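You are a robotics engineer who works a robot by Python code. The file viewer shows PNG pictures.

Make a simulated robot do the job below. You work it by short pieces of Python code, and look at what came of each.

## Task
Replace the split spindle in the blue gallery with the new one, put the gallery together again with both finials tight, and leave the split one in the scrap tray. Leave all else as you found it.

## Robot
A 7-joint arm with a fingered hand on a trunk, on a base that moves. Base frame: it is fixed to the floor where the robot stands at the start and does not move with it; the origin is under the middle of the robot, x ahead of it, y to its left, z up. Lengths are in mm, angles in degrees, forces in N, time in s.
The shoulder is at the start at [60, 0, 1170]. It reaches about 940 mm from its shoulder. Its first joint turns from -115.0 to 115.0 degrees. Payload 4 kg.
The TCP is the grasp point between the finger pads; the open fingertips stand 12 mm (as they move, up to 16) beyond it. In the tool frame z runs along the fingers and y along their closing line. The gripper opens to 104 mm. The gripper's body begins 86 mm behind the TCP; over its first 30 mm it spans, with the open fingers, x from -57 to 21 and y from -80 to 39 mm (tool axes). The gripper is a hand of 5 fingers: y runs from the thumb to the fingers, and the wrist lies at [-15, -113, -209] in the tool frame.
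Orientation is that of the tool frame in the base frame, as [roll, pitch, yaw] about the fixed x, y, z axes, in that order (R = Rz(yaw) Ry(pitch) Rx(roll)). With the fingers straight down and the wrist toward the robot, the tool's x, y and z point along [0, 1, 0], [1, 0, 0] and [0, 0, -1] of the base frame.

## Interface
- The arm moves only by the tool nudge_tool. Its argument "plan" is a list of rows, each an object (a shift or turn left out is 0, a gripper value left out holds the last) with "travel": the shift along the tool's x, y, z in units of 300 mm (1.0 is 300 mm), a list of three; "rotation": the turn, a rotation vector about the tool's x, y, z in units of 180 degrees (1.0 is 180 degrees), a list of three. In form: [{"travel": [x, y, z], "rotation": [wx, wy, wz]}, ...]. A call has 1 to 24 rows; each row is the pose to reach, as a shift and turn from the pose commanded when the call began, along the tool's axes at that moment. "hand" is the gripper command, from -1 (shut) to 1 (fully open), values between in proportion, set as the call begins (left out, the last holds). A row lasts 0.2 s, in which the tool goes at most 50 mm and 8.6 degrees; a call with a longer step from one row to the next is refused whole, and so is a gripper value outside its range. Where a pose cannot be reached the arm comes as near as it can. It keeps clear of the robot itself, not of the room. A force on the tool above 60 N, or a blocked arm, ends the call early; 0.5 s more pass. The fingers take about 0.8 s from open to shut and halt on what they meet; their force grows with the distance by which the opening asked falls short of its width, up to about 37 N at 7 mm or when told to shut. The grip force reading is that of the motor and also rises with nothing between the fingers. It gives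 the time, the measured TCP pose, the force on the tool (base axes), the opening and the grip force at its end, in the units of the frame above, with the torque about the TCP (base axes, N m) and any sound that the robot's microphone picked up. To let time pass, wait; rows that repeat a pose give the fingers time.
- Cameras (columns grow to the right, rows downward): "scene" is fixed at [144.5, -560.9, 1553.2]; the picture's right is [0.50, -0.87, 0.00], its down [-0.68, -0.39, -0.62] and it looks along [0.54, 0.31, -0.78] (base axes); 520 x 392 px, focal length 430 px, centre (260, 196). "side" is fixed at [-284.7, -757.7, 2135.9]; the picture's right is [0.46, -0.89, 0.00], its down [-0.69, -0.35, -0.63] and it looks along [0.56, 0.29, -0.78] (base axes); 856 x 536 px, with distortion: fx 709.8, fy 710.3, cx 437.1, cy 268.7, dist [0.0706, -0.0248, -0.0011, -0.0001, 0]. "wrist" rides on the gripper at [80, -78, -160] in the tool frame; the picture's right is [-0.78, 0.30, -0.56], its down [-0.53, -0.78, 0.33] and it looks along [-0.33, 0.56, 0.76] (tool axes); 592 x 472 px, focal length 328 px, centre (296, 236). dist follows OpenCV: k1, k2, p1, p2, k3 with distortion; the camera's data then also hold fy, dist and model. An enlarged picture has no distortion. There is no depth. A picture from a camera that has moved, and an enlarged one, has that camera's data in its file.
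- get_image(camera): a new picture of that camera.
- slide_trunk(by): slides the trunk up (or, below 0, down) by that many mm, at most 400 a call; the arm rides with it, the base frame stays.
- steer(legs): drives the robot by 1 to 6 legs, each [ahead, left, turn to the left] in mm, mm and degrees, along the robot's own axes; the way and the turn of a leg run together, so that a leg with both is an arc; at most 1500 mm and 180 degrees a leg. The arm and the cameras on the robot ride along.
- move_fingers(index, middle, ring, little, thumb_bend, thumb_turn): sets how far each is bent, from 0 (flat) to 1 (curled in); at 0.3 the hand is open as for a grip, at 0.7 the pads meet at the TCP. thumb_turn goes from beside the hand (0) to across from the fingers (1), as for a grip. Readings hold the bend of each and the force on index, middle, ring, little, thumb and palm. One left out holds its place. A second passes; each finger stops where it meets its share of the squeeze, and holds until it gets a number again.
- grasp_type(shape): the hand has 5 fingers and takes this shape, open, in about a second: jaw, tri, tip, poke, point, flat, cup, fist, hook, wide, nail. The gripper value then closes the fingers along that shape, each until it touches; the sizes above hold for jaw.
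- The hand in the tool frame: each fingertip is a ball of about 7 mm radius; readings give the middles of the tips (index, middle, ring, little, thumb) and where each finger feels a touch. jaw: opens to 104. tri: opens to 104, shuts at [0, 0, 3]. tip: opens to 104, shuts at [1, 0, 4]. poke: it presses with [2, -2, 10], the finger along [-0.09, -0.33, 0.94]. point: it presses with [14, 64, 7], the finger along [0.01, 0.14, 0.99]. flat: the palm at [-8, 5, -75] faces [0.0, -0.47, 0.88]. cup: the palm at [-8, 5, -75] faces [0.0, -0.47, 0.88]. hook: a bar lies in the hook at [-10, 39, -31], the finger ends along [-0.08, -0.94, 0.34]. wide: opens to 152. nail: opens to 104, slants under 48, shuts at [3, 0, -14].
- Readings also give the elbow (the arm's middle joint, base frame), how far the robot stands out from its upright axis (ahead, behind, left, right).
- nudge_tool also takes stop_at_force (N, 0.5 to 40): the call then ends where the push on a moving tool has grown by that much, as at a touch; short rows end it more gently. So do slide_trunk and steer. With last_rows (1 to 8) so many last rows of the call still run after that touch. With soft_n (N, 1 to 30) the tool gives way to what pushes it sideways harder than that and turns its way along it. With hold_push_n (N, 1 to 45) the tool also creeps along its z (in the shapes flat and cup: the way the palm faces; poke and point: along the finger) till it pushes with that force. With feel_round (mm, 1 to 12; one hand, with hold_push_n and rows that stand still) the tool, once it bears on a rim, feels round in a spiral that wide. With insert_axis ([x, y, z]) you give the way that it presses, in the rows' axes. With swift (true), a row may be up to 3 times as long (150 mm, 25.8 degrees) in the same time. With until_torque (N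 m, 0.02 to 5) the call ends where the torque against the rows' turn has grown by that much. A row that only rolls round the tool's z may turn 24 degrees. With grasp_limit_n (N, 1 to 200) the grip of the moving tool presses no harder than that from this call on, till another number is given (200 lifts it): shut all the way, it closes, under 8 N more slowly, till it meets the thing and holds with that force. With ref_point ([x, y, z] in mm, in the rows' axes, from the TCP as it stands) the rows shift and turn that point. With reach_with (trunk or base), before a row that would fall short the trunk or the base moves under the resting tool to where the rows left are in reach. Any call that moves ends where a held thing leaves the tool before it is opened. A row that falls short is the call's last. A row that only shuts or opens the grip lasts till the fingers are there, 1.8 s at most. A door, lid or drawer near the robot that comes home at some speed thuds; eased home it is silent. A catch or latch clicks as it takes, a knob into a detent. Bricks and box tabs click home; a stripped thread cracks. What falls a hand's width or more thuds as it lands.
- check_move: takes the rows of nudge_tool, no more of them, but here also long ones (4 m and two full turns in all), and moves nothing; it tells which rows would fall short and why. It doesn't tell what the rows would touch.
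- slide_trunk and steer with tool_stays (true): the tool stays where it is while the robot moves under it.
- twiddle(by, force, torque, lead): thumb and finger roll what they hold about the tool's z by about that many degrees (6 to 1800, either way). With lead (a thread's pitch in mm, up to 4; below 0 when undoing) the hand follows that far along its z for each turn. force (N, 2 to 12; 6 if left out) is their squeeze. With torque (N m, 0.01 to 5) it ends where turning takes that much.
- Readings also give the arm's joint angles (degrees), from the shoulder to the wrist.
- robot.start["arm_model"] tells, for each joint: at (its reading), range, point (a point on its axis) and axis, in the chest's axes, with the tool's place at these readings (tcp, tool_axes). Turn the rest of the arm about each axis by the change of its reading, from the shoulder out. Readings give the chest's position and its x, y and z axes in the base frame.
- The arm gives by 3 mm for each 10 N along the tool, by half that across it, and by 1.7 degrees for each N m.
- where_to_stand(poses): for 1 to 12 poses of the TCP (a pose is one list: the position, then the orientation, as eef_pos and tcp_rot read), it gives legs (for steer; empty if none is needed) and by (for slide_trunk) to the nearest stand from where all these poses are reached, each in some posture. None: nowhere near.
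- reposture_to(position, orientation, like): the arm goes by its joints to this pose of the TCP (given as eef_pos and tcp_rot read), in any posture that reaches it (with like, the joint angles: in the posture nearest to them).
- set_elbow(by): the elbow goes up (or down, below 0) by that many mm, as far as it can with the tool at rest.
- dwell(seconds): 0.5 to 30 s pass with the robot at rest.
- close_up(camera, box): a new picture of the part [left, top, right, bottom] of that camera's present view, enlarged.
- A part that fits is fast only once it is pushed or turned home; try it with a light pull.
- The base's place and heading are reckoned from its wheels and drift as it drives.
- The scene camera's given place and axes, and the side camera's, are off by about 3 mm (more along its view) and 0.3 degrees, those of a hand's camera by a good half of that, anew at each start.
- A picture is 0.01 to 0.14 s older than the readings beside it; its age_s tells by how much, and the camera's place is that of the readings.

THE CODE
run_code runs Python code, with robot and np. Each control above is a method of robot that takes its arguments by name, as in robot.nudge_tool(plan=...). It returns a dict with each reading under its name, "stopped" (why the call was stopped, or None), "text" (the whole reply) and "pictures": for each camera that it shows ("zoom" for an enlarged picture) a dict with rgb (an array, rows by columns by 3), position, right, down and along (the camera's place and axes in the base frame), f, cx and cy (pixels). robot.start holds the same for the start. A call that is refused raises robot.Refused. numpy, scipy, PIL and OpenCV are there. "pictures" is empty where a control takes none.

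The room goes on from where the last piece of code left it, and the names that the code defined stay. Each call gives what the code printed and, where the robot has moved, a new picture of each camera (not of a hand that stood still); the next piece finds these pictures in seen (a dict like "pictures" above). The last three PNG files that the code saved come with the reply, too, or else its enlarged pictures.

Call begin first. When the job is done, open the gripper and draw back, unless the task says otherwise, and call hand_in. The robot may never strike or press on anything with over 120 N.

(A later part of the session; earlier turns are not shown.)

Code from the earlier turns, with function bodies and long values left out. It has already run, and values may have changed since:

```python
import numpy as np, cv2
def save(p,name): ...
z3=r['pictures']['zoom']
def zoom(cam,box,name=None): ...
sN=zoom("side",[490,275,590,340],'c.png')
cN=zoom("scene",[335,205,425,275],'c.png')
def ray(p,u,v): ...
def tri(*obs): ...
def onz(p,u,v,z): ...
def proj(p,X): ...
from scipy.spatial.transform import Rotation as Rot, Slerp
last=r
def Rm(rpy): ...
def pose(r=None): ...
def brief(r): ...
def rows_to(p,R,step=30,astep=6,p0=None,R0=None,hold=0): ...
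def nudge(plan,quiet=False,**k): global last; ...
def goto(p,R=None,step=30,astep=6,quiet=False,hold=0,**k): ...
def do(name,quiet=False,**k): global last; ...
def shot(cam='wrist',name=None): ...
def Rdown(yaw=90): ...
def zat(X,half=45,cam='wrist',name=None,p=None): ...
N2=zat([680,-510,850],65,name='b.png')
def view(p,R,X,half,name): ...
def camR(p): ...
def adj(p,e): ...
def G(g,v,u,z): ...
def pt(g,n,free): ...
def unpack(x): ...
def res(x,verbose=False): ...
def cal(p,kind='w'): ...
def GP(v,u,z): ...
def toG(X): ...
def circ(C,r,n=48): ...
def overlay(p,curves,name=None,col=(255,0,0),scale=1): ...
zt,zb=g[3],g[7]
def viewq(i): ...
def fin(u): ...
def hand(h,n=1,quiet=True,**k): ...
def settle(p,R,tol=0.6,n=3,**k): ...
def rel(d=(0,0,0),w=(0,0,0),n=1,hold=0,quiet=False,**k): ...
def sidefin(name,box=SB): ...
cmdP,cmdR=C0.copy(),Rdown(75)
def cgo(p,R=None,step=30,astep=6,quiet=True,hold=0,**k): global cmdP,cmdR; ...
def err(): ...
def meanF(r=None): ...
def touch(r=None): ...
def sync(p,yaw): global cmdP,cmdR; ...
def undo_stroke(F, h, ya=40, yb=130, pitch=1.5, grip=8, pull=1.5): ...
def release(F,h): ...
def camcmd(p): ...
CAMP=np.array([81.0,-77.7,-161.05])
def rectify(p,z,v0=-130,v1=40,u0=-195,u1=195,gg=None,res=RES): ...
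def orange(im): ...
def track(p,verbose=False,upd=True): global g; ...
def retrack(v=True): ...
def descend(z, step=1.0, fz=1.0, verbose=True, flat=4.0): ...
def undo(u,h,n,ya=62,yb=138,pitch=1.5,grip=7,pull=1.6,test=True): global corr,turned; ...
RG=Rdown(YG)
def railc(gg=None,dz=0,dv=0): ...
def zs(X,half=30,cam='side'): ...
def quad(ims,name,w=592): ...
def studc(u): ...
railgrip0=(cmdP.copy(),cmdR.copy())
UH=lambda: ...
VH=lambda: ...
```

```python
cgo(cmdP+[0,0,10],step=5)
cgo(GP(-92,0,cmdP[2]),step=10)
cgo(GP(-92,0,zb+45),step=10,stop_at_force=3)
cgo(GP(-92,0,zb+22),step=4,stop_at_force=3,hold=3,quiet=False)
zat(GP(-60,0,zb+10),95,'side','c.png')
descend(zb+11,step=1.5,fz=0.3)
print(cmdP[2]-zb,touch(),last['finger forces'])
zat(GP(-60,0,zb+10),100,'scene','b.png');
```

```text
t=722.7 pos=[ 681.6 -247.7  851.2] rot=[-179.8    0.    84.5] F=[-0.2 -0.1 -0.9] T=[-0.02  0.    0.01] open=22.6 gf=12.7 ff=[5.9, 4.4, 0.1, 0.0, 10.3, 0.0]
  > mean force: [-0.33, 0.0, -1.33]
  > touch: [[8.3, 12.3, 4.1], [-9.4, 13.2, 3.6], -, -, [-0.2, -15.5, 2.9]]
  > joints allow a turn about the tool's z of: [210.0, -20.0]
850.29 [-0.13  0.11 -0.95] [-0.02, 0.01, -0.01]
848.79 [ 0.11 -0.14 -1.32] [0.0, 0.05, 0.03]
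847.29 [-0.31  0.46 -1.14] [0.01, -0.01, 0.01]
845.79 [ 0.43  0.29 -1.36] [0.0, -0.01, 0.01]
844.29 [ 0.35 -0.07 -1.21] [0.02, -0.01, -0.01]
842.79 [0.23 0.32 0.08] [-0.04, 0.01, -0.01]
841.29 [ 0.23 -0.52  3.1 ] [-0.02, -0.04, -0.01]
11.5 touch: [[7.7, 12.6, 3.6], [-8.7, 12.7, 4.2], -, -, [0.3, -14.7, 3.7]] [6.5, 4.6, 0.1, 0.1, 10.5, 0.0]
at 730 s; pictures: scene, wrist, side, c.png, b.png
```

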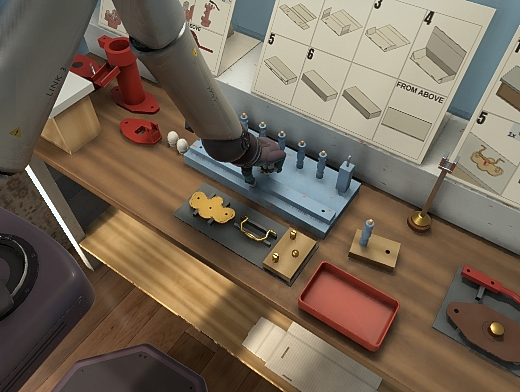

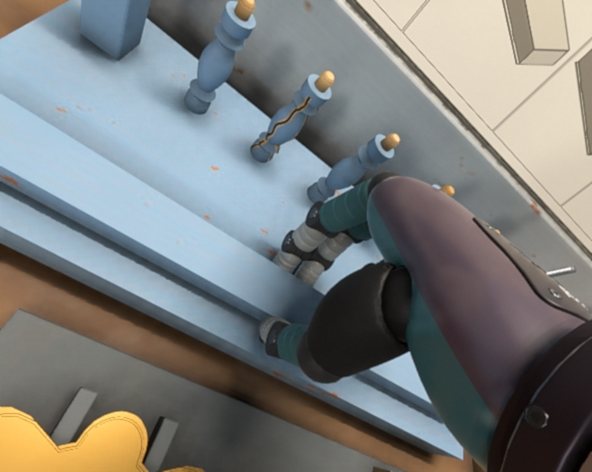

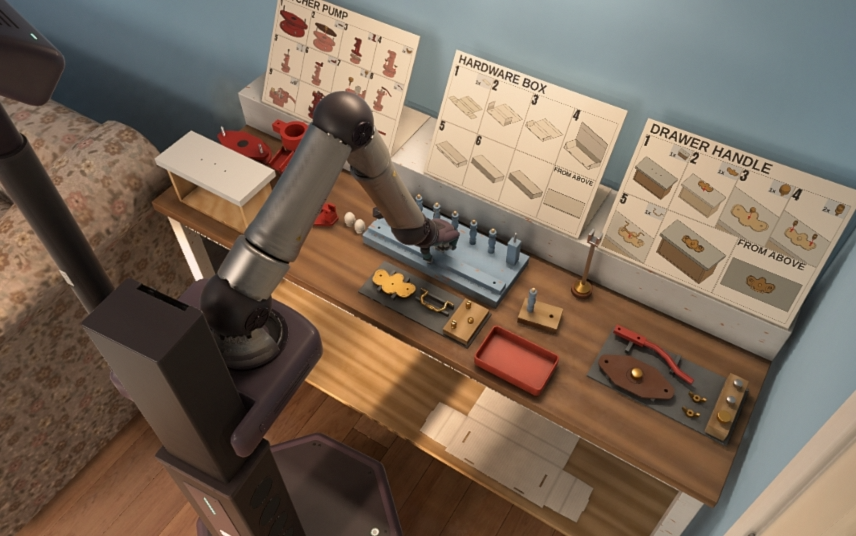

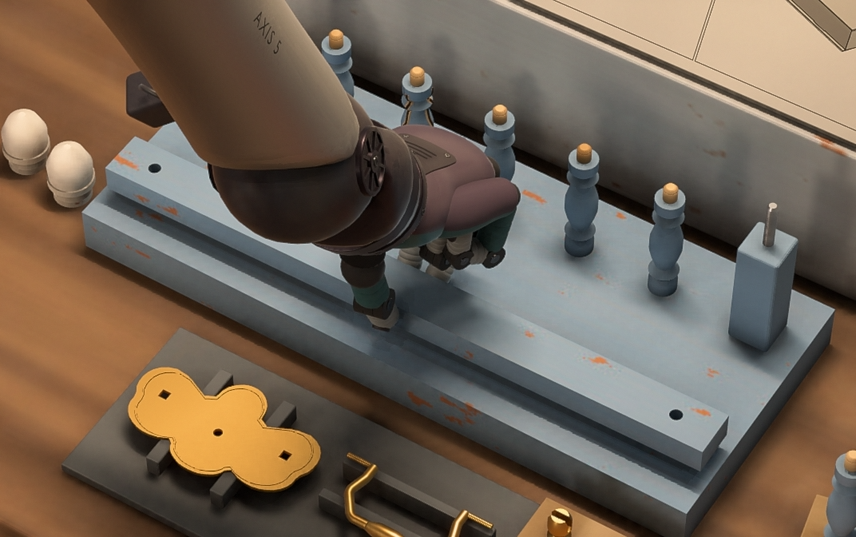

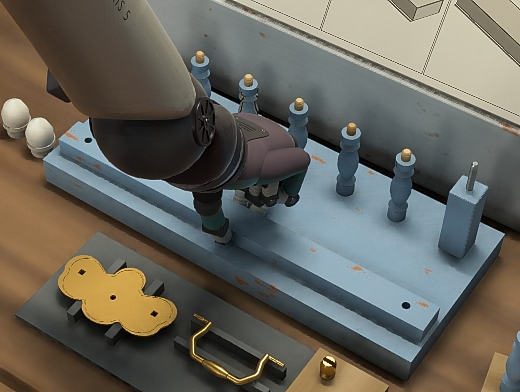

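```python
cgo(cmdP+[0,0,1.5],hold=2)
hand(-0.2,4,False); railplace=(cmdP.copy(),cmdR.copy())
zS=camcmd(zoom('wrist',[170,0,410,190]))
cgo(cmdP+[0,0,30],step=6,stop_at_force=3)
cgo(cmdP+[0,0,110],step=20)
cgo(GP(-90,140,985),step=20)
retrack()
def spin(C,lean=(0,0)):
    C=np.array(C,float)
    return [circ(C+[lean[0]*h,lean[1]*h,h],r) for h,r in [(0,8),(9,8),(35,9),(61,8),(70,8),(70,4),(77,4),(79.5,2.7)]]
cur=sum([spin(GP(0,u,zb)) for u in (104,52,0,-52,-104)],[])
overlay(zS,cur,'a.png',scale=2)
overlay(zs(GP(0,26,zb+40),45),cur,'b.png')
```

```text
t=732.8 pos=[ 681.4 -248.   841.7] rot=[-179.8    0.    84.5] F=[ 0.1 -1.   0.5] T=[-0.01  0.   -0.04] open=41.2 gf=0.1 ff=[0.0, 0.0, 0.0, 0.1, 0.0, 0.0]
  > mean force: [0.07, -0.08, 0.28]
  > joints allow a turn about the tool's z of: [210.0, -20.0]
track n 7 dv,du,dyaw [ 4.69 -2.47] -0.669 rms 0.06
at 738 s; pictures: scene, wrist, side, a.png, b.png
```

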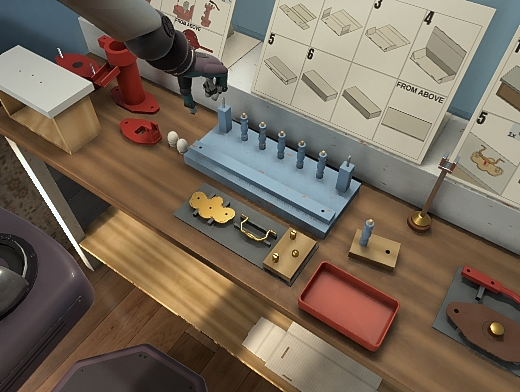

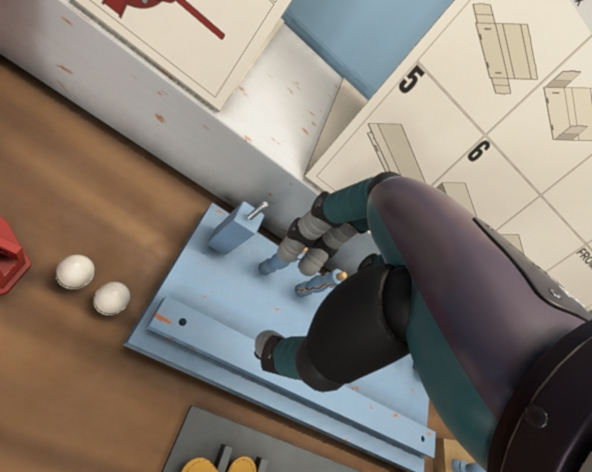

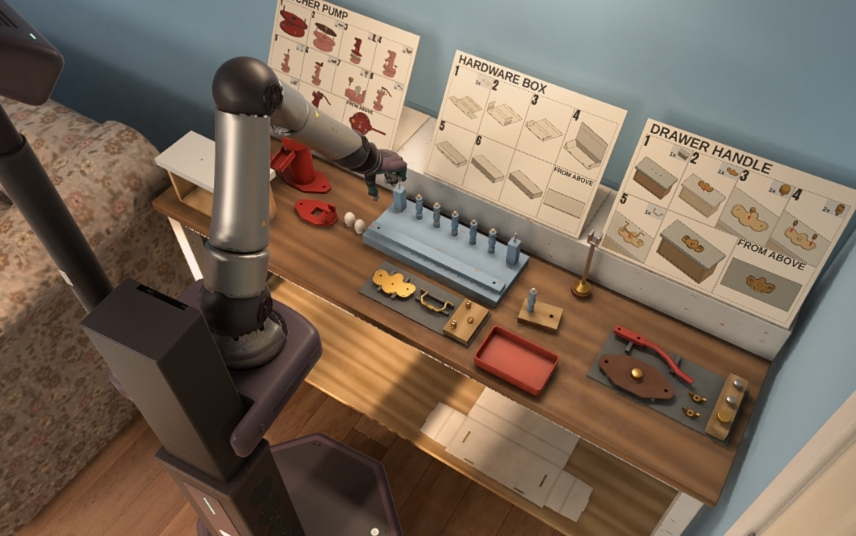

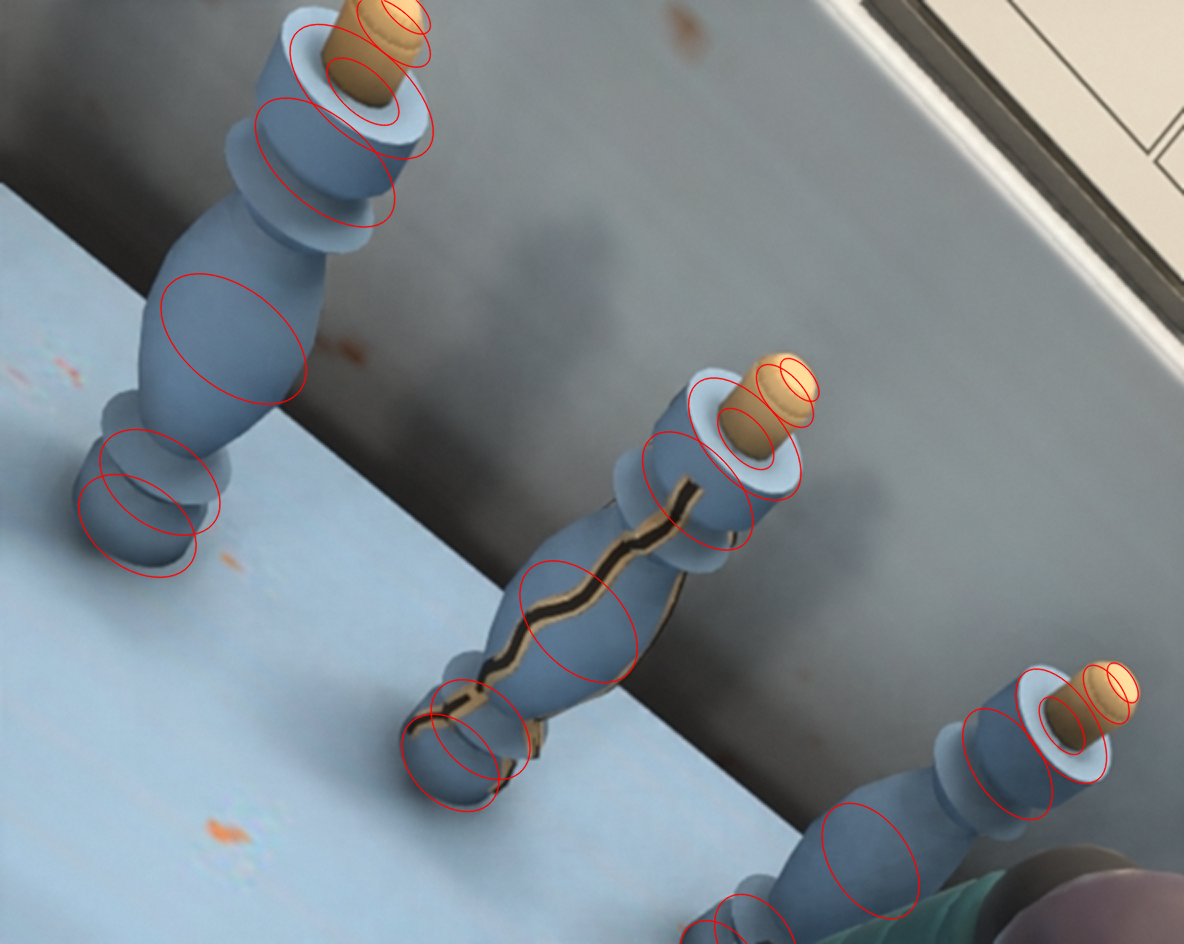

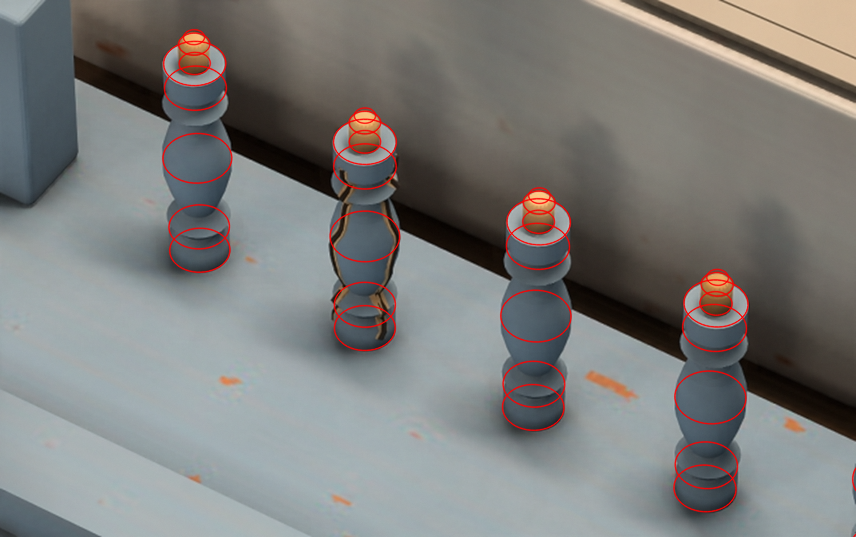

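```python
hand(-0.35,3)
SP=GP(0,52,zb)
cgo(SP+[0,0,145],RG,step=20)
cgo(SP+[0,0,100],step=10,stop_at_force=3)
cgo(SP+[0,0,69.5],step=4,stop_at_force=2.5,hold=2,quiet=False)
z=camcmd(zoom('wrist',[190,220,350,370]));overlay(z,spin(SP),'a.png')
hand(-1,6,False,grasp_limit_n=6);print(last['fingertips'])
z=camcmd(zoom('wrist',[190,220,350,370]));overlay(z,spin(SP),'b.png')
overlay(zs(SP+[0,0,50],40,'scene'),spin(SP),'c.png');
```

```text
t=746.6 pos=[ 777.6 -204.8  898.6] rot=[-179.8    0.    84.5] F=[-0.6 -0.4 -0.3] T=[-0.02  0.02 -0.01] open=34.2 gf=0.0 ff=[0.0, 0.1, 0.0, 0.0, 0.0, 0.1]
  > mean force: [-0.04, -0.06, 0.22]
  > joints allow a turn about the tool's z of: [160.0, -140.0]
t=749.2 pos=[ 777.4 -204.8  898.5] rot=[-179.8    0.    84.5] F=[ 0.  -0.2 -0.4] T=[ 0.02  0.01 -0.03] open=9.2 gf=5.0 ff=[1.8, 3.6, 0.0, 0.1, 4.5, 0.0]
  > mean force: [0.06, -0.15, 0.04]
  > touch: [[5.1, 4.8, 4.0], [-6.7, 5.8, 4.2], -, -, [-0.5, -9.3, 3.2]]
  > joints allow a turn about the tool's z of: [160.0, -140.0]
[[8.8, 7.9, 4.3], [-8.1, 10.0, 4.1], [-25.3, -3.6, -63.8], [-36.6, -5.3, -68.9], [0.9, -15.2, 3.2]]
at 749 s; pictures: scene, wrist, side, a.png, b.png, c.png
```

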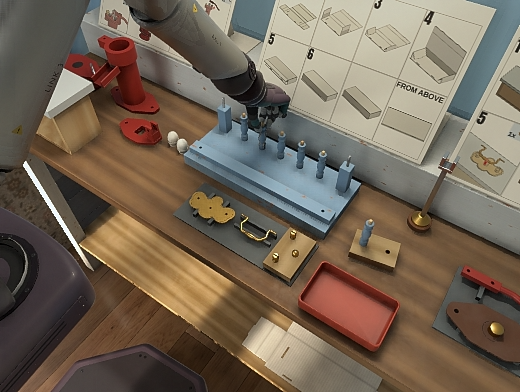

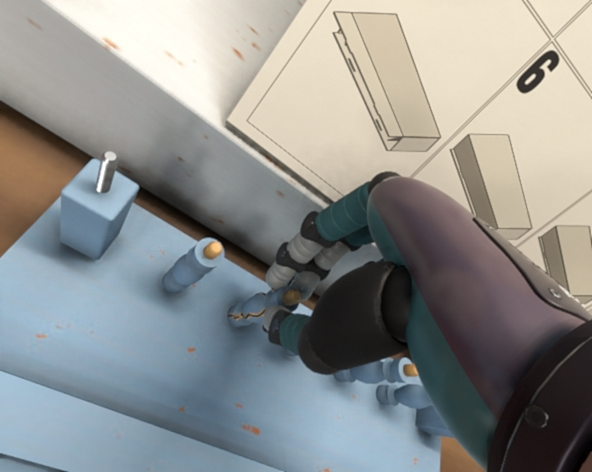

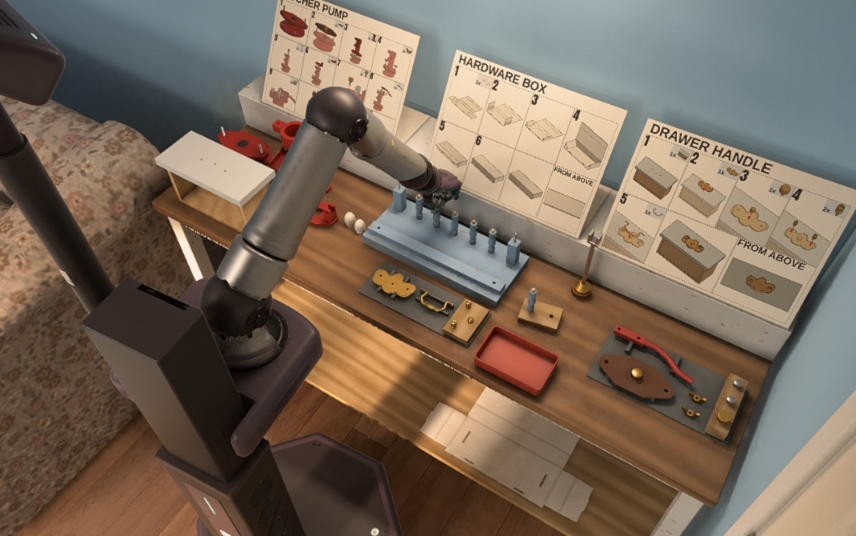

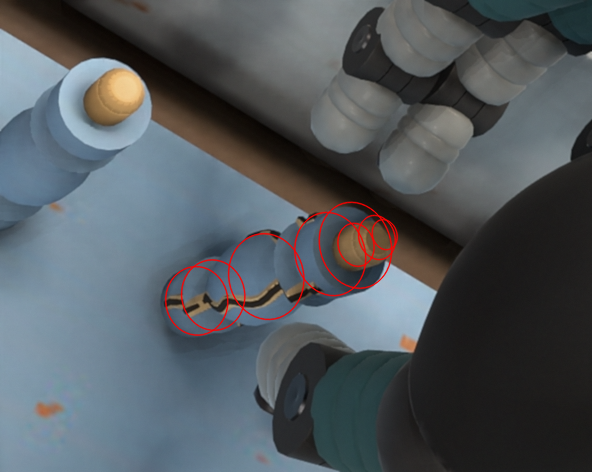

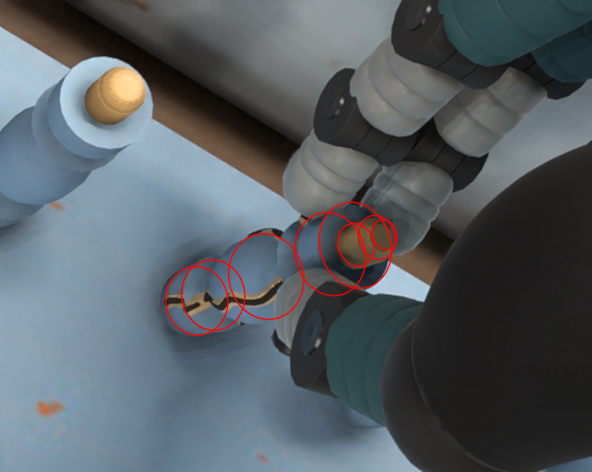

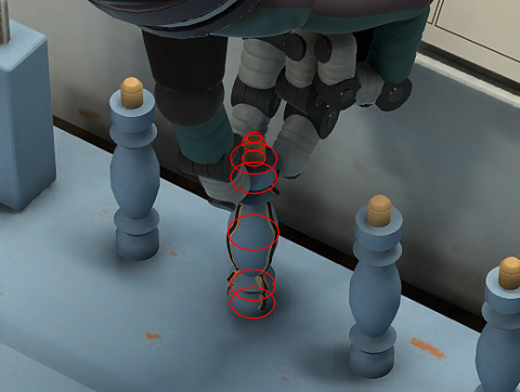

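```python
for dz in (1.5,2,2,2,3,3,4):
    f=meanF(); lat=np.array([f[0],f[1],0]); lat=lat*0.3 if np.linalg.norm(lat)>0.5 else lat*0
    cgo(cmdP+[0,0,dz]+np.clip(lat,-0.8,0.8),step=2,hold=4);print(toG(cmdP)-[0,0,zb+69.5],meanF(),last['finger forces'])
    if meanF()[2]<-3.5 or np.linalg.norm(meanF()[:2])>3: break
brief(last)
C=np.array([*cmdP[:2],cmdP[2]-69.5])
z=camcmd(zoom('wrist',[190,220,350,370]));overlay(z,spin(C),'b.png')
overlay(zs(SP+[0,0,40],40,'scene'),spin(C),'c.png');overlay(zs(SP+[0,0,40],45,'side'),spin(C),'a.png');
```

```text
[ 0.  52.   1.5] [-0.07 -0.05  0.38] [1.6, 3.6, 0.0, 0.0, 4.7, 0.0]
[ 0.  52.   3.5] [-0.1  -0.17 -0.48] [1.5, 3.9, 0.0, 0.1, 4.7, 0.0]
[ 0.  52.   5.5] [-0.14 -0.24  0.13] [1.5, 4.2, 0.0, 0.0, 4.9, 0.1]
[ 0.  52.   7.5] [-0.02 -0.06  0.15] [1.5, 4.0, 0.0, 0.0, 4.9, 0.0]
[ 0.  52.  10.5] [ 0.25  0.08 -0.26] [1.5, 4.7, 0.0, 0.0, 5.3, 0.0]
[ 0.  52.  13.5] [-0.12  0.05  0.01] [1.5, 4.7, 0.0, 0.1, 5.4, 0.0]
[ 0.  52.  17.5] [-0.21 -0.09 -0.25] [1.4, 4.7, 0.0, 0.0, 5.4, 0.1]
t=757.5 pos=[ 779.2 -204.   916.1] rot=[-179.8    0.    84.5] F=[-0.5  0.5 -0.5] T=[-0.01 -0.05  0.01] open=9.3 gf=6.6 ff=[1.4, 4.7, 0.0, 0.0, 5.4, 0.1]
  > mean force: [-0.21, -0.09, -0.25]
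  > touch: [[3.7, 5.0, 3.9], [-6.2, 5.7, 4.4], -, -, [-1.5, -9.3, 1.9]]
  > joints allow a turn about the tool's z of: [160.0, -140.0]
at 758 s; pictures: scene, wrist, side, b.png, c.png, a.png
```

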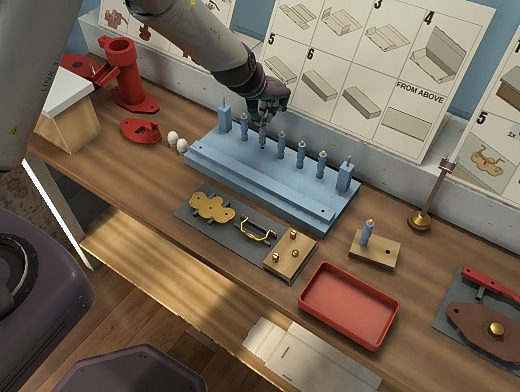

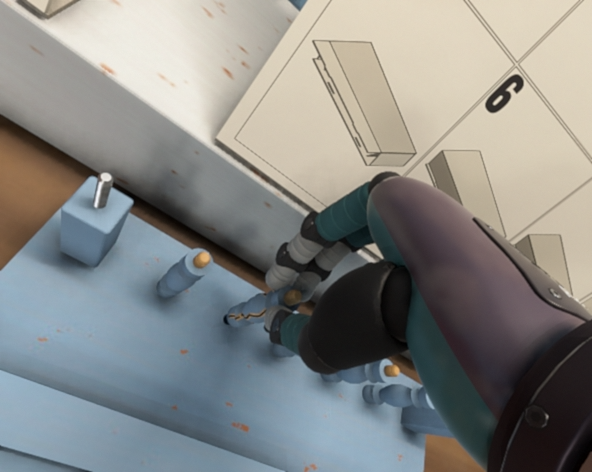

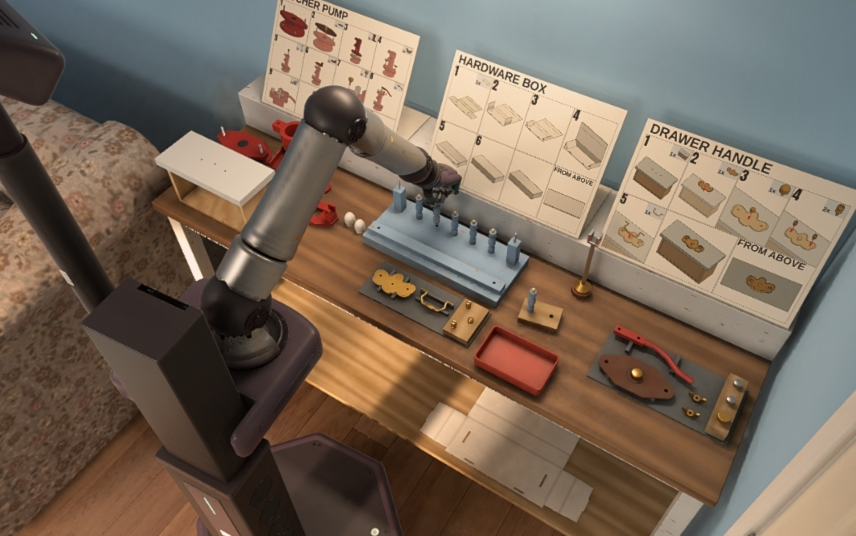

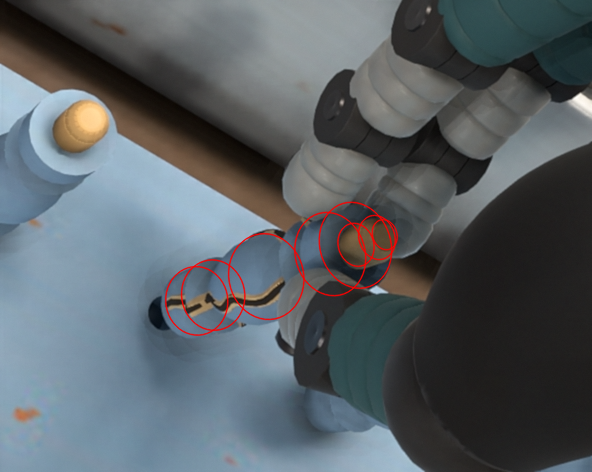

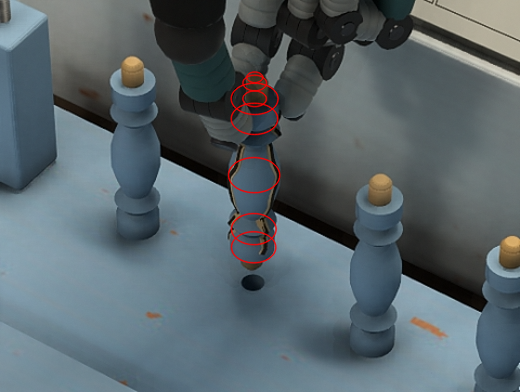

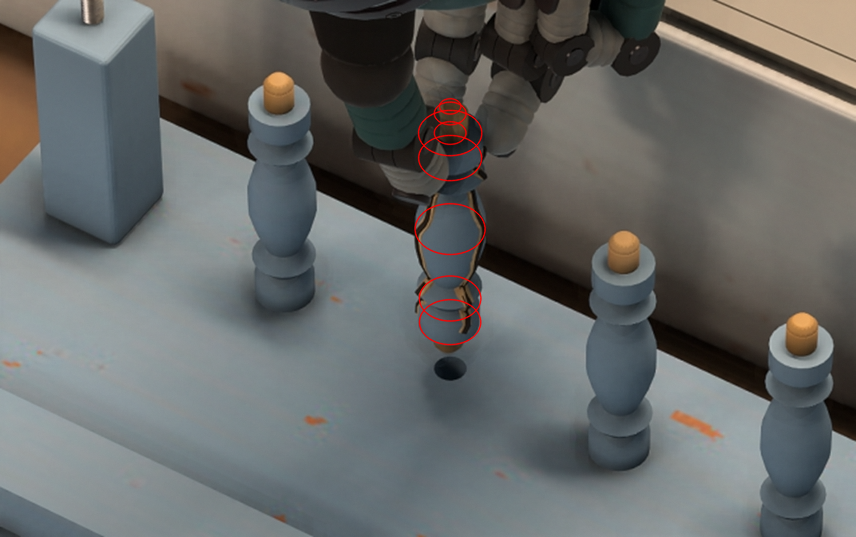

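```python
cgo(cmdP+[0,0,20],step=5)
cgo([cmdP[0],cmdP[1],1020],step=12)
cgo(GP(-110,0,1020),step=15)
z3c=cal(z3,'scene')
tc=np.array([onz(z3c,u,v,824) for u,v in [(175,160),(356,259),(299,368),(114,250)]]);print(tc)
TC=tc.mean(0);ax=(tc[0]-tc[1]+tc[3]-tc[2]);ax/=np.linalg.norm(ax);print(TC,ax)
cgo([TC[0]+10,TC[1]+30,1000],step=20,quiet=False)
p=shot();overlay(camcmd(p),[list(tc)+[tc[0]]],'a.png');print(last['joint angles'])
retrack()
overlay(zs(SP,25,'side'),[circ(SP,4.25)],'b.png');
```

```text
[[ 575.35 -455.94  824.  ]
 [ 564.59 -617.12  824.  ]
 [ 460.67 -608.08  824.  ]
 [ 476.48 -448.17  824.  ]]
[ 519.27 -532.33  824.  ] [0.08 1.   0.  ]
t=766.6 pos=[ 530.2 -502.5  999.3] rot=[-179.8   -0.1   84.5] F=[0.6 0.5 0.2] T=[-0.02 -0.01 -0.01] open=8.8 gf=6.6 ff=[1.6, 4.7, 0.0, 0.0, 5.2, 0.0]
  > touch: [[3.8, 5.3, 4.1], [-6.5, 5.8, 4.3], -, -, [-0.8, -9.7, 2.8]]
  > joints allow a turn about the tool's z of: [240.0, -160.0]
[102.7, 53.1, 62.5, 102.0, -34.8, 26.2, -29.0]
track n 6 dv,du,dyaw [ 4.7  -2.46] -0.654 rms 0.07
at 767 s; pictures: scene, wrist, side, a.png, b.png
```

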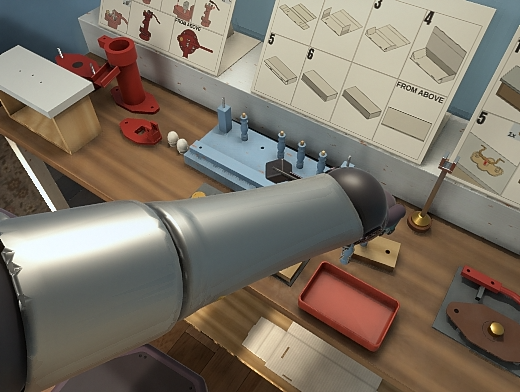

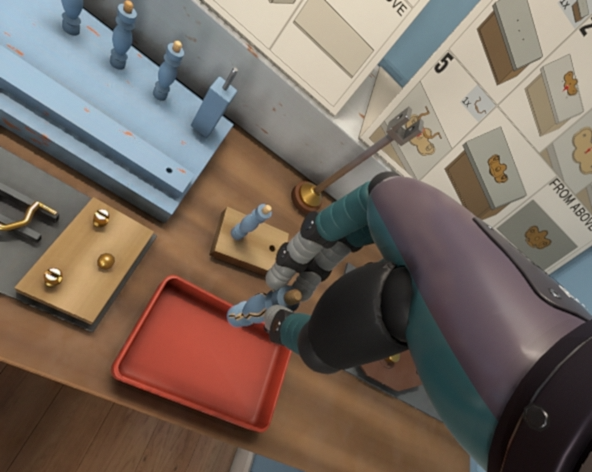

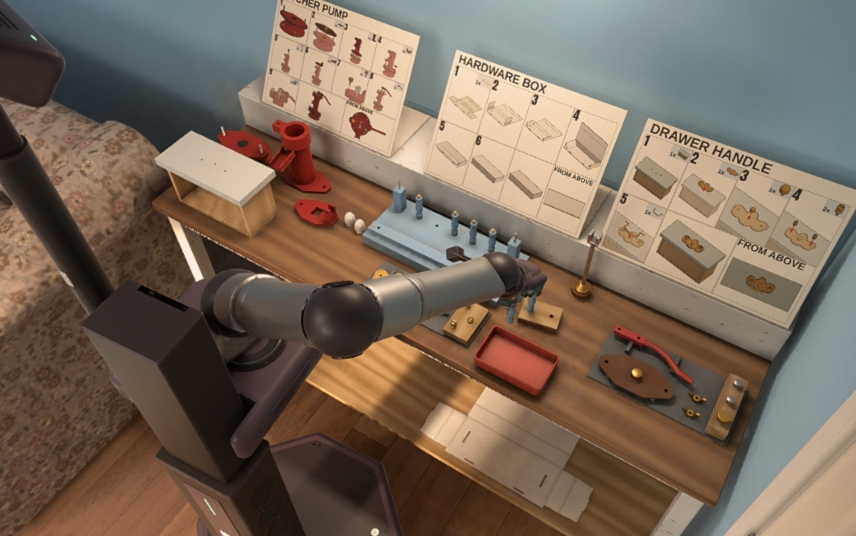

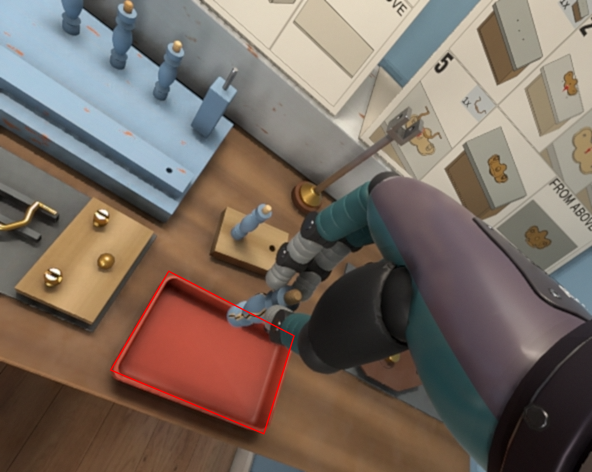

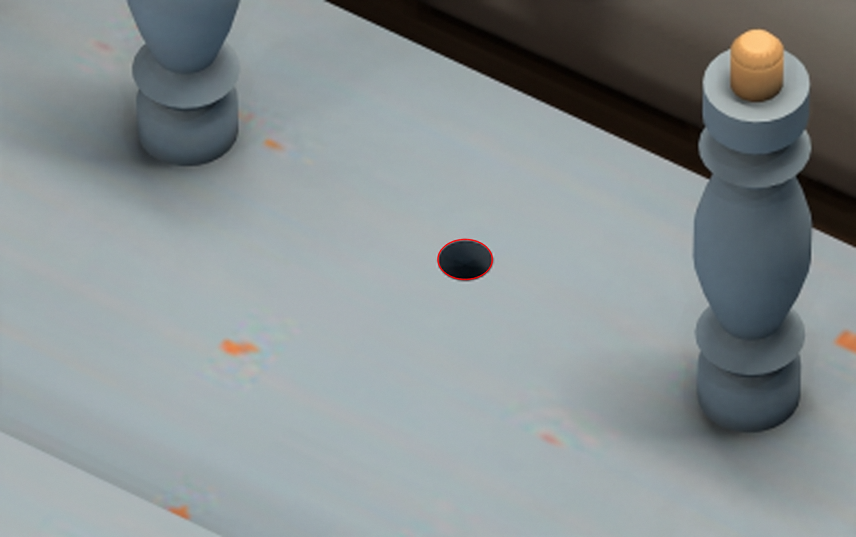

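```python
print(last['elbow'])
do('set_elbow',by=120);print(last['elbow'],last['joint angles'],err())
side_ax=np.cross(ax,[0,0,1]);print(side_ax)
RT=Rot.from_rotvec(side_ax*-48,degrees=True).as_matrix()@Rdown(85.4)
tipT=np.array([TC[0],TC[1],807.0])-ax*42
PT=tipT-RT[:,2]*80+[0,0,3];print(PT,RT[:,2],'camera',PT+RT@CAMP,'wrist',PT+RT@[-15,-113,-209])
rows=rows_to(PT+[0,0,110],RT,1000,180,cmdP,cmdR)+rows_to(PT,RT,1000,180,cmdP,cmdR)
c=robot.check_move(plan=rows)['text'];print(c)
if c.startswith('every'):
    cgo(PT+[0,0,110],RT,step=10,astep=3,quiet=False);print(last['elbow'],last['joint angles'],err())
```

```text
[125.1, -401.9, 1380.4]
t=768.5 pos=[ 531.1 -500.1  998.7] rot=[-179.8    0.    84.5] F=[-0.3 -0.3  0.1] T=[-0.01 -0.01  0.01] open=9.3 gf=6.3 ff=[2.0, 5.0, 0.1, 0.0, 6.0, 0.1]
  > touch: [[4.0, 4.8, 3.9], [-5.7, 6.1, 5.3], -, -, [-0.4, -8.5, 3.4]]
  > out of reach, approached as far as the arm can: row 1
[238.0, -330.0, 1451.7] [77.0, 36.1, 23.7, 102.2, 37.4, 26.5, -86.1] (array([ 1.83,  2.23, -1.3 ]), array([ 0.02,  0.2 , -0.14]))
[ 1.   -0.08  0.  ]
[ 520.71 -514.93  863.53] [-0.06 -0.74 -0.67] camera [ 457.42 -335.34  911.23] wrist [ 420.09 -361.   1014.72]
every row is in reach
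fingertips at the last pose, as now bent (base frame): [[529.0, -513.0, 854.0], [530.0, -525.0, 867.0], [519.0, -484.0, 926.0], [518.0, -487.0, 937.0], [507.0, -515.0, 862.0]]
t=772.3 pos=[ 522.  -515.7  973. ] rot=[-179.9   47.9   85.1] F=[-0.2 -0.1  0.1] T=[0.01 0.   0.03] open=9.4 gf=5.9 ff=[2.1, 5.2, 0.0, 0.0, 5.9, 0.1]
  > touch: [[4.8, 5.0, 4.3], [-5.6, 6.0, 4.4], -, -, [-1.3, -8.2, 3.0]]
  > joints allow a turn about the tool's z of: [350.0, -220.0]
[224.9, -377.2, 1417.5] [81.5, 45.6, 42.2, 123.9, 21.9, -44.2, -102.3] (array([ 1.29, -0.77, -0.53]), array([ 0.1 , -0.04, -0.33]))
at 772 s; pictures: scene, wrist, side
```

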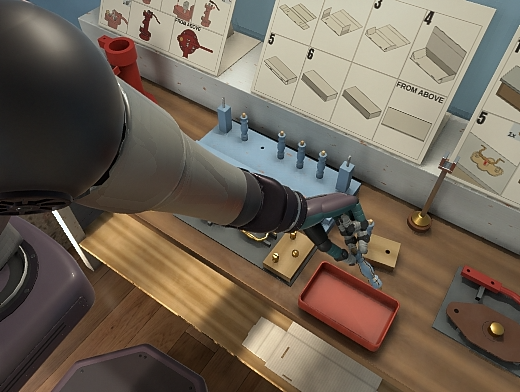

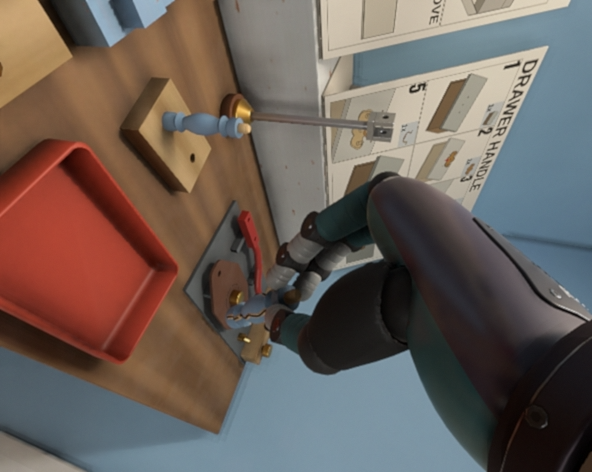

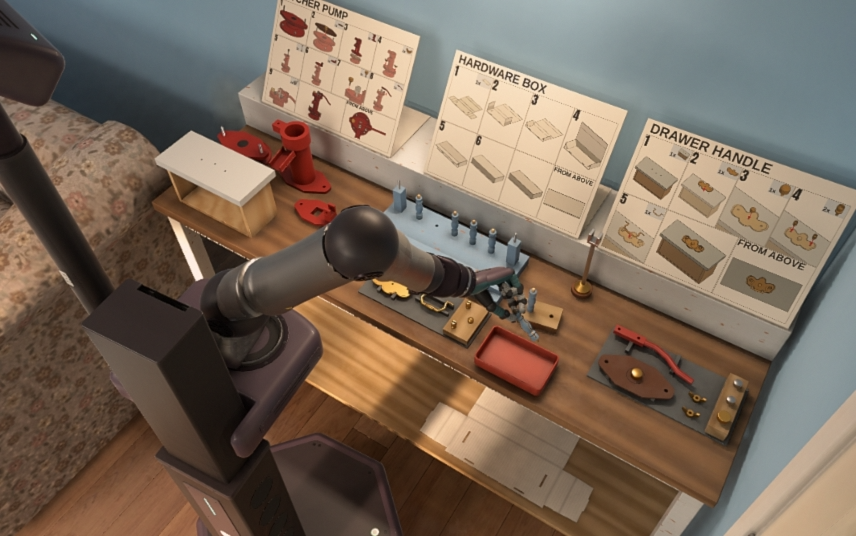

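```python
cgo(PT+[0,0,40],step=10,stop_at_force=3)
cgo(PT+[0,0,8],step=4,stop_at_force=2.5,hold=2,quiet=False)
zat(TC,60,'scene','a.png');zat(TC,60,'side','b.png');
z=camcmd(zoom('wrist',[150,220,350,400]));overlay(z,[circ(tipT,2),circ(tipT,10)],'c.png');
```

```text
t=778.3 pos=[ 521.8 -514.3  871.1] rot=[-179.9   47.9   85.1] F=[ 0.1 -0.4 -0.2] T=[ 0.02 -0.03  0.01] open=9.4 gf=6.2 ff=[2.2, 5.3, 0.0, 0.1, 5.8, 0.0]
  > mean force: [-0.17, -0.32, 0.06]
  > touch: [[5.1, 4.5, 4.1], [-5.8, 6.1, 4.1], -, -, [-0.9, -7.9, 2.1]]
  > joints allow a turn about the tool's z of: [330.0, -230.0]
at 778 s; pictures: scene, wrist, side, a.png, b.png, c.png
```

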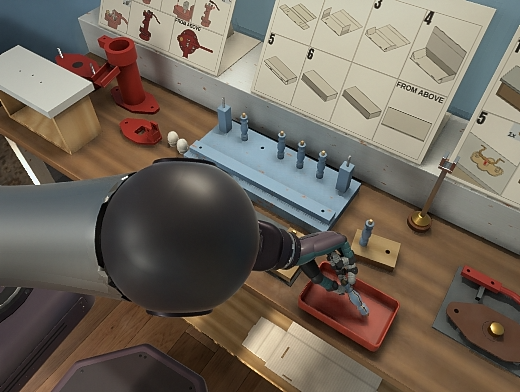

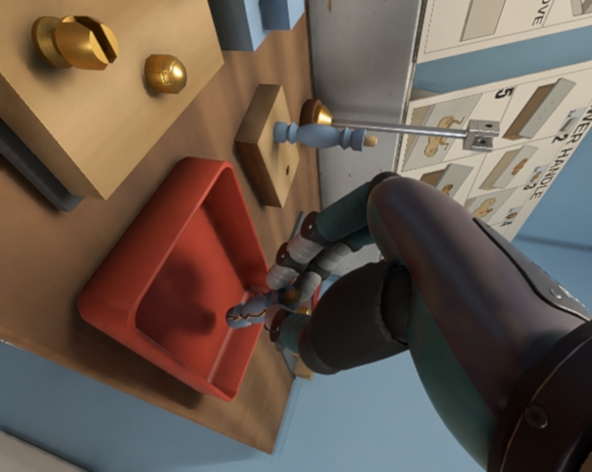

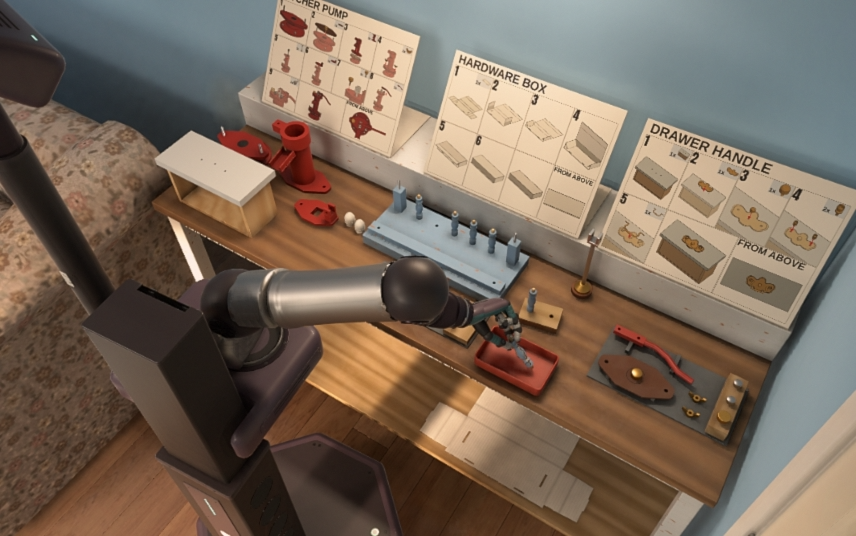

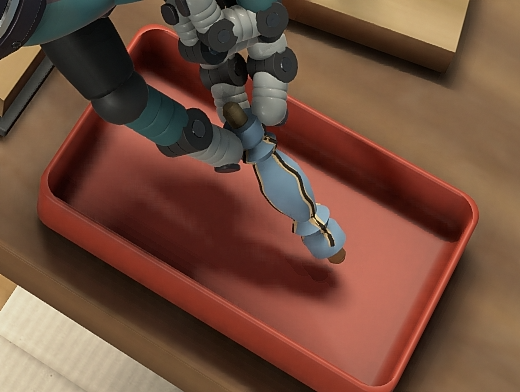

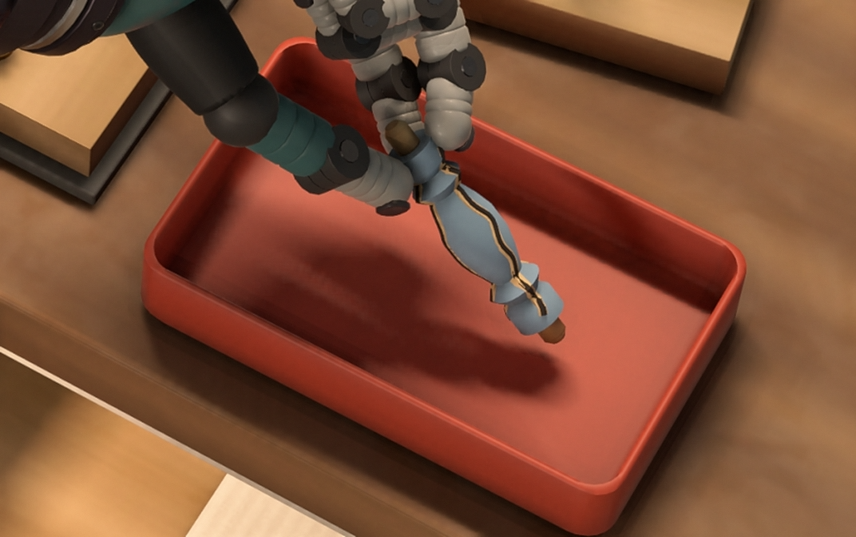

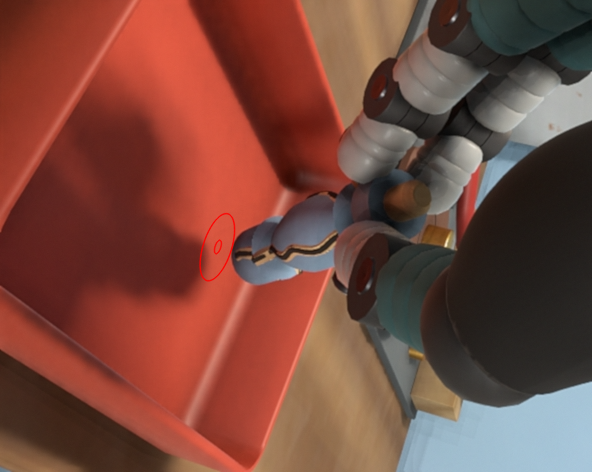

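```python
descend(PT[2]-10,step=3,fz=1.0,flat=2.0)
zat(TC,60,'side','a.png')
hand(-0.3,5,False)
do('dwell',True,seconds=0.7)
zat(TC,60,'side','b.png')
cgo(cmdP+[0,0,40],step=8,stop_at_force=3)
cgo(cmdP+[0,0,90],step=15)
cgo([560,-530,990],Rdown(80),step=15,astep=4,quiet=False)
zat(TC,60,'scene','c.png');print(last['elbow'],last['joint angles'],err())
```

```text
868.53 [ 0.   -0.06 -0.1 ] [0.0, 0.0, -0.02]
865.53 [ 0.09  0.15 -0.43] [-0.01, 0.03, 0.02]
862.53 [ 0.09 -0.3  -0.38] [-0.01, -0.01, -0.02]
859.53 [-0.08 -0.06 -0.21] [0.03, 0.0, 0.02]
856.53 [0.08 0.   0.31] [-0.02, 0.01, 0.02]
853.53 [-0.05  0.63  0.6 ] [-0.07, -0.01, -0.02]
t=786.8 pos=[ 521.9 -514.7  852.9] rot=[-179.8   47.9   85.4] F=[-0.3  0.2  1.2] T=[-0.02  0.   -0.01] open=37.4 gf=0.0 ff=[0.0, 0.0, 0.1, 0.1, 0.0, 0.0]
  > mean force: [-0.06, 0.21, -0.01]
  > joints allow a turn about the tool's z of: [320.0, -240.0]
t=795.1 pos=[ 560.6 -531.7  989. ] rot=[-179.9    0.    80. ] F=[ 0.2  0.3 -0.8] T=[0.01 0.02 0.  ] open=37.4 gf=0.1 ff=[0.1, 0.1, 0.1, 0.1, 0.0, 0.1]
  > joints allow a turn about the tool's z of: [220.0, -150.0]
[285.9, -328.6, 1440.4] [63.7, 39.2, 9.1, 95.1, 48.0, 28.5, -87.3] (array([ 0.6, -1.7, -1. ]), array([ 0.02,  0.1 , -0.  ]))
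at 795 s; pictures: scene, wrist, side, a.png, b.png, c.png
```

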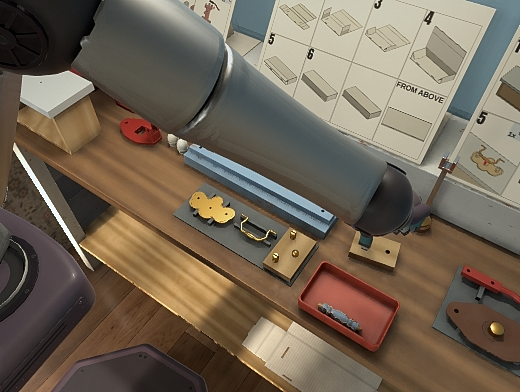

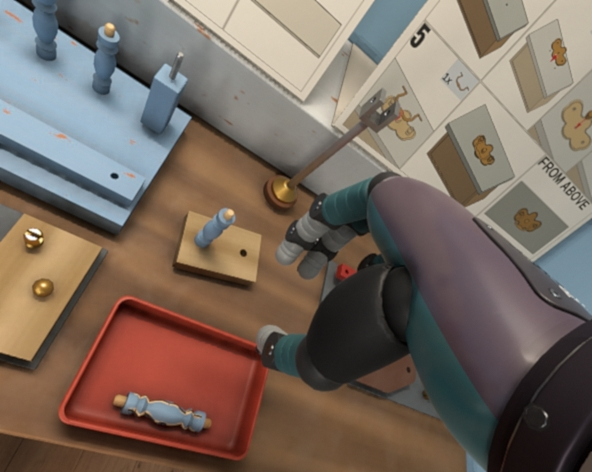

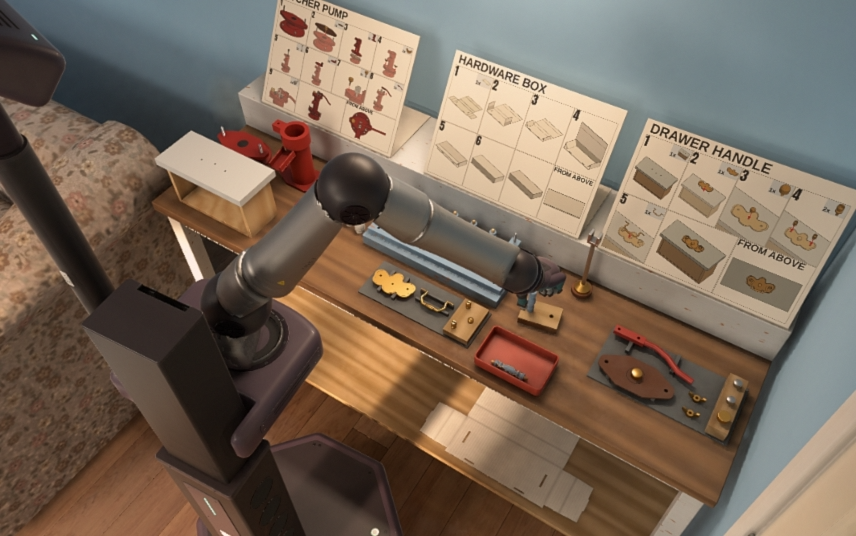

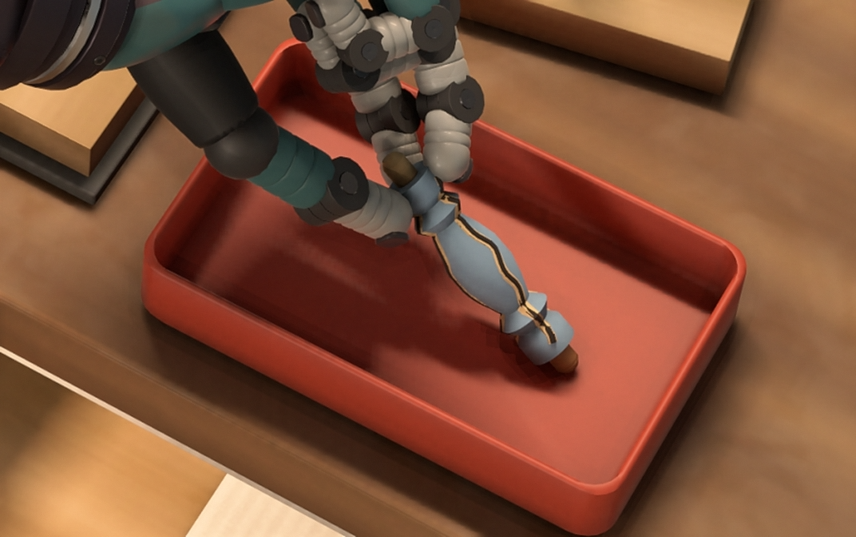

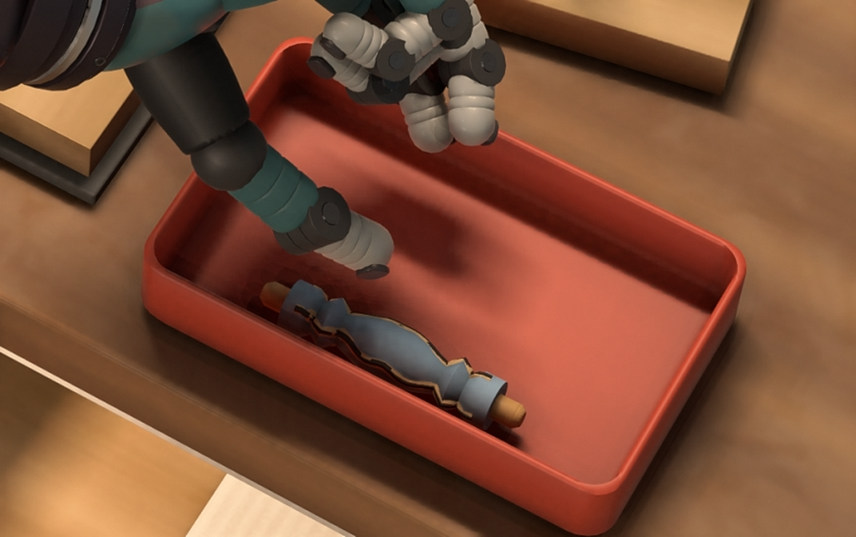

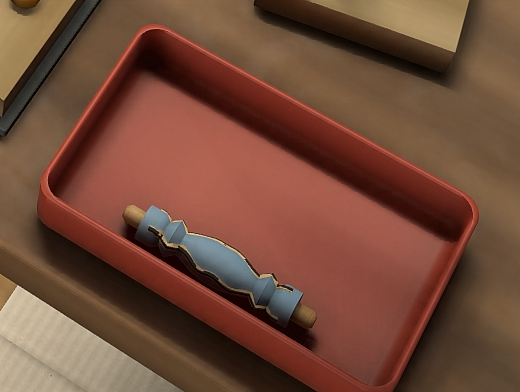

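```python
NS=np.array([651.06,-509.0,820.4])
hand(-0.35,2)
cgo(NS+[0,0,150],RG,step=15)
cgo(NS+[0,0,100],step=10,stop_at_force=3,hold=2,quiet=False)
z=camcmd(zoom('wrist',[180,230,330,370]))
quad([overlay(z,spin(NS)),overlay(cal(N2),spin(NS)),overlay(cal(sN,'side'),spin(NS)),overlay(cal(cN,'scene'),spin(NS))],'a.png')
print(err(),last['joint angles'])
```

```text
t=800.7 pos=[ 651.4 -510.4  919.7] rot=[180.    0.   84.7] F=[ 0.4  0.1 -0.2] T=[0.   0.02 0.02] open=34.8 gf=0.1 ff=[0.0, 0.0, 0.0, 0.0, 0.0, 0.0]
  > mean force: [0.14, 0.0, -0.02]
  > joints allow a turn about the tool's z of: [180.0, -100.0]
(array([ 0.34, -1.4 , -0.7 ]), array([-0.  , -0.  ,  0.06])) [55.9, 52.8, 12.0, 84.4, 45.8, 22.6, -85.2]
at 801 s; pictures: scene, wrist, side, a.png
```

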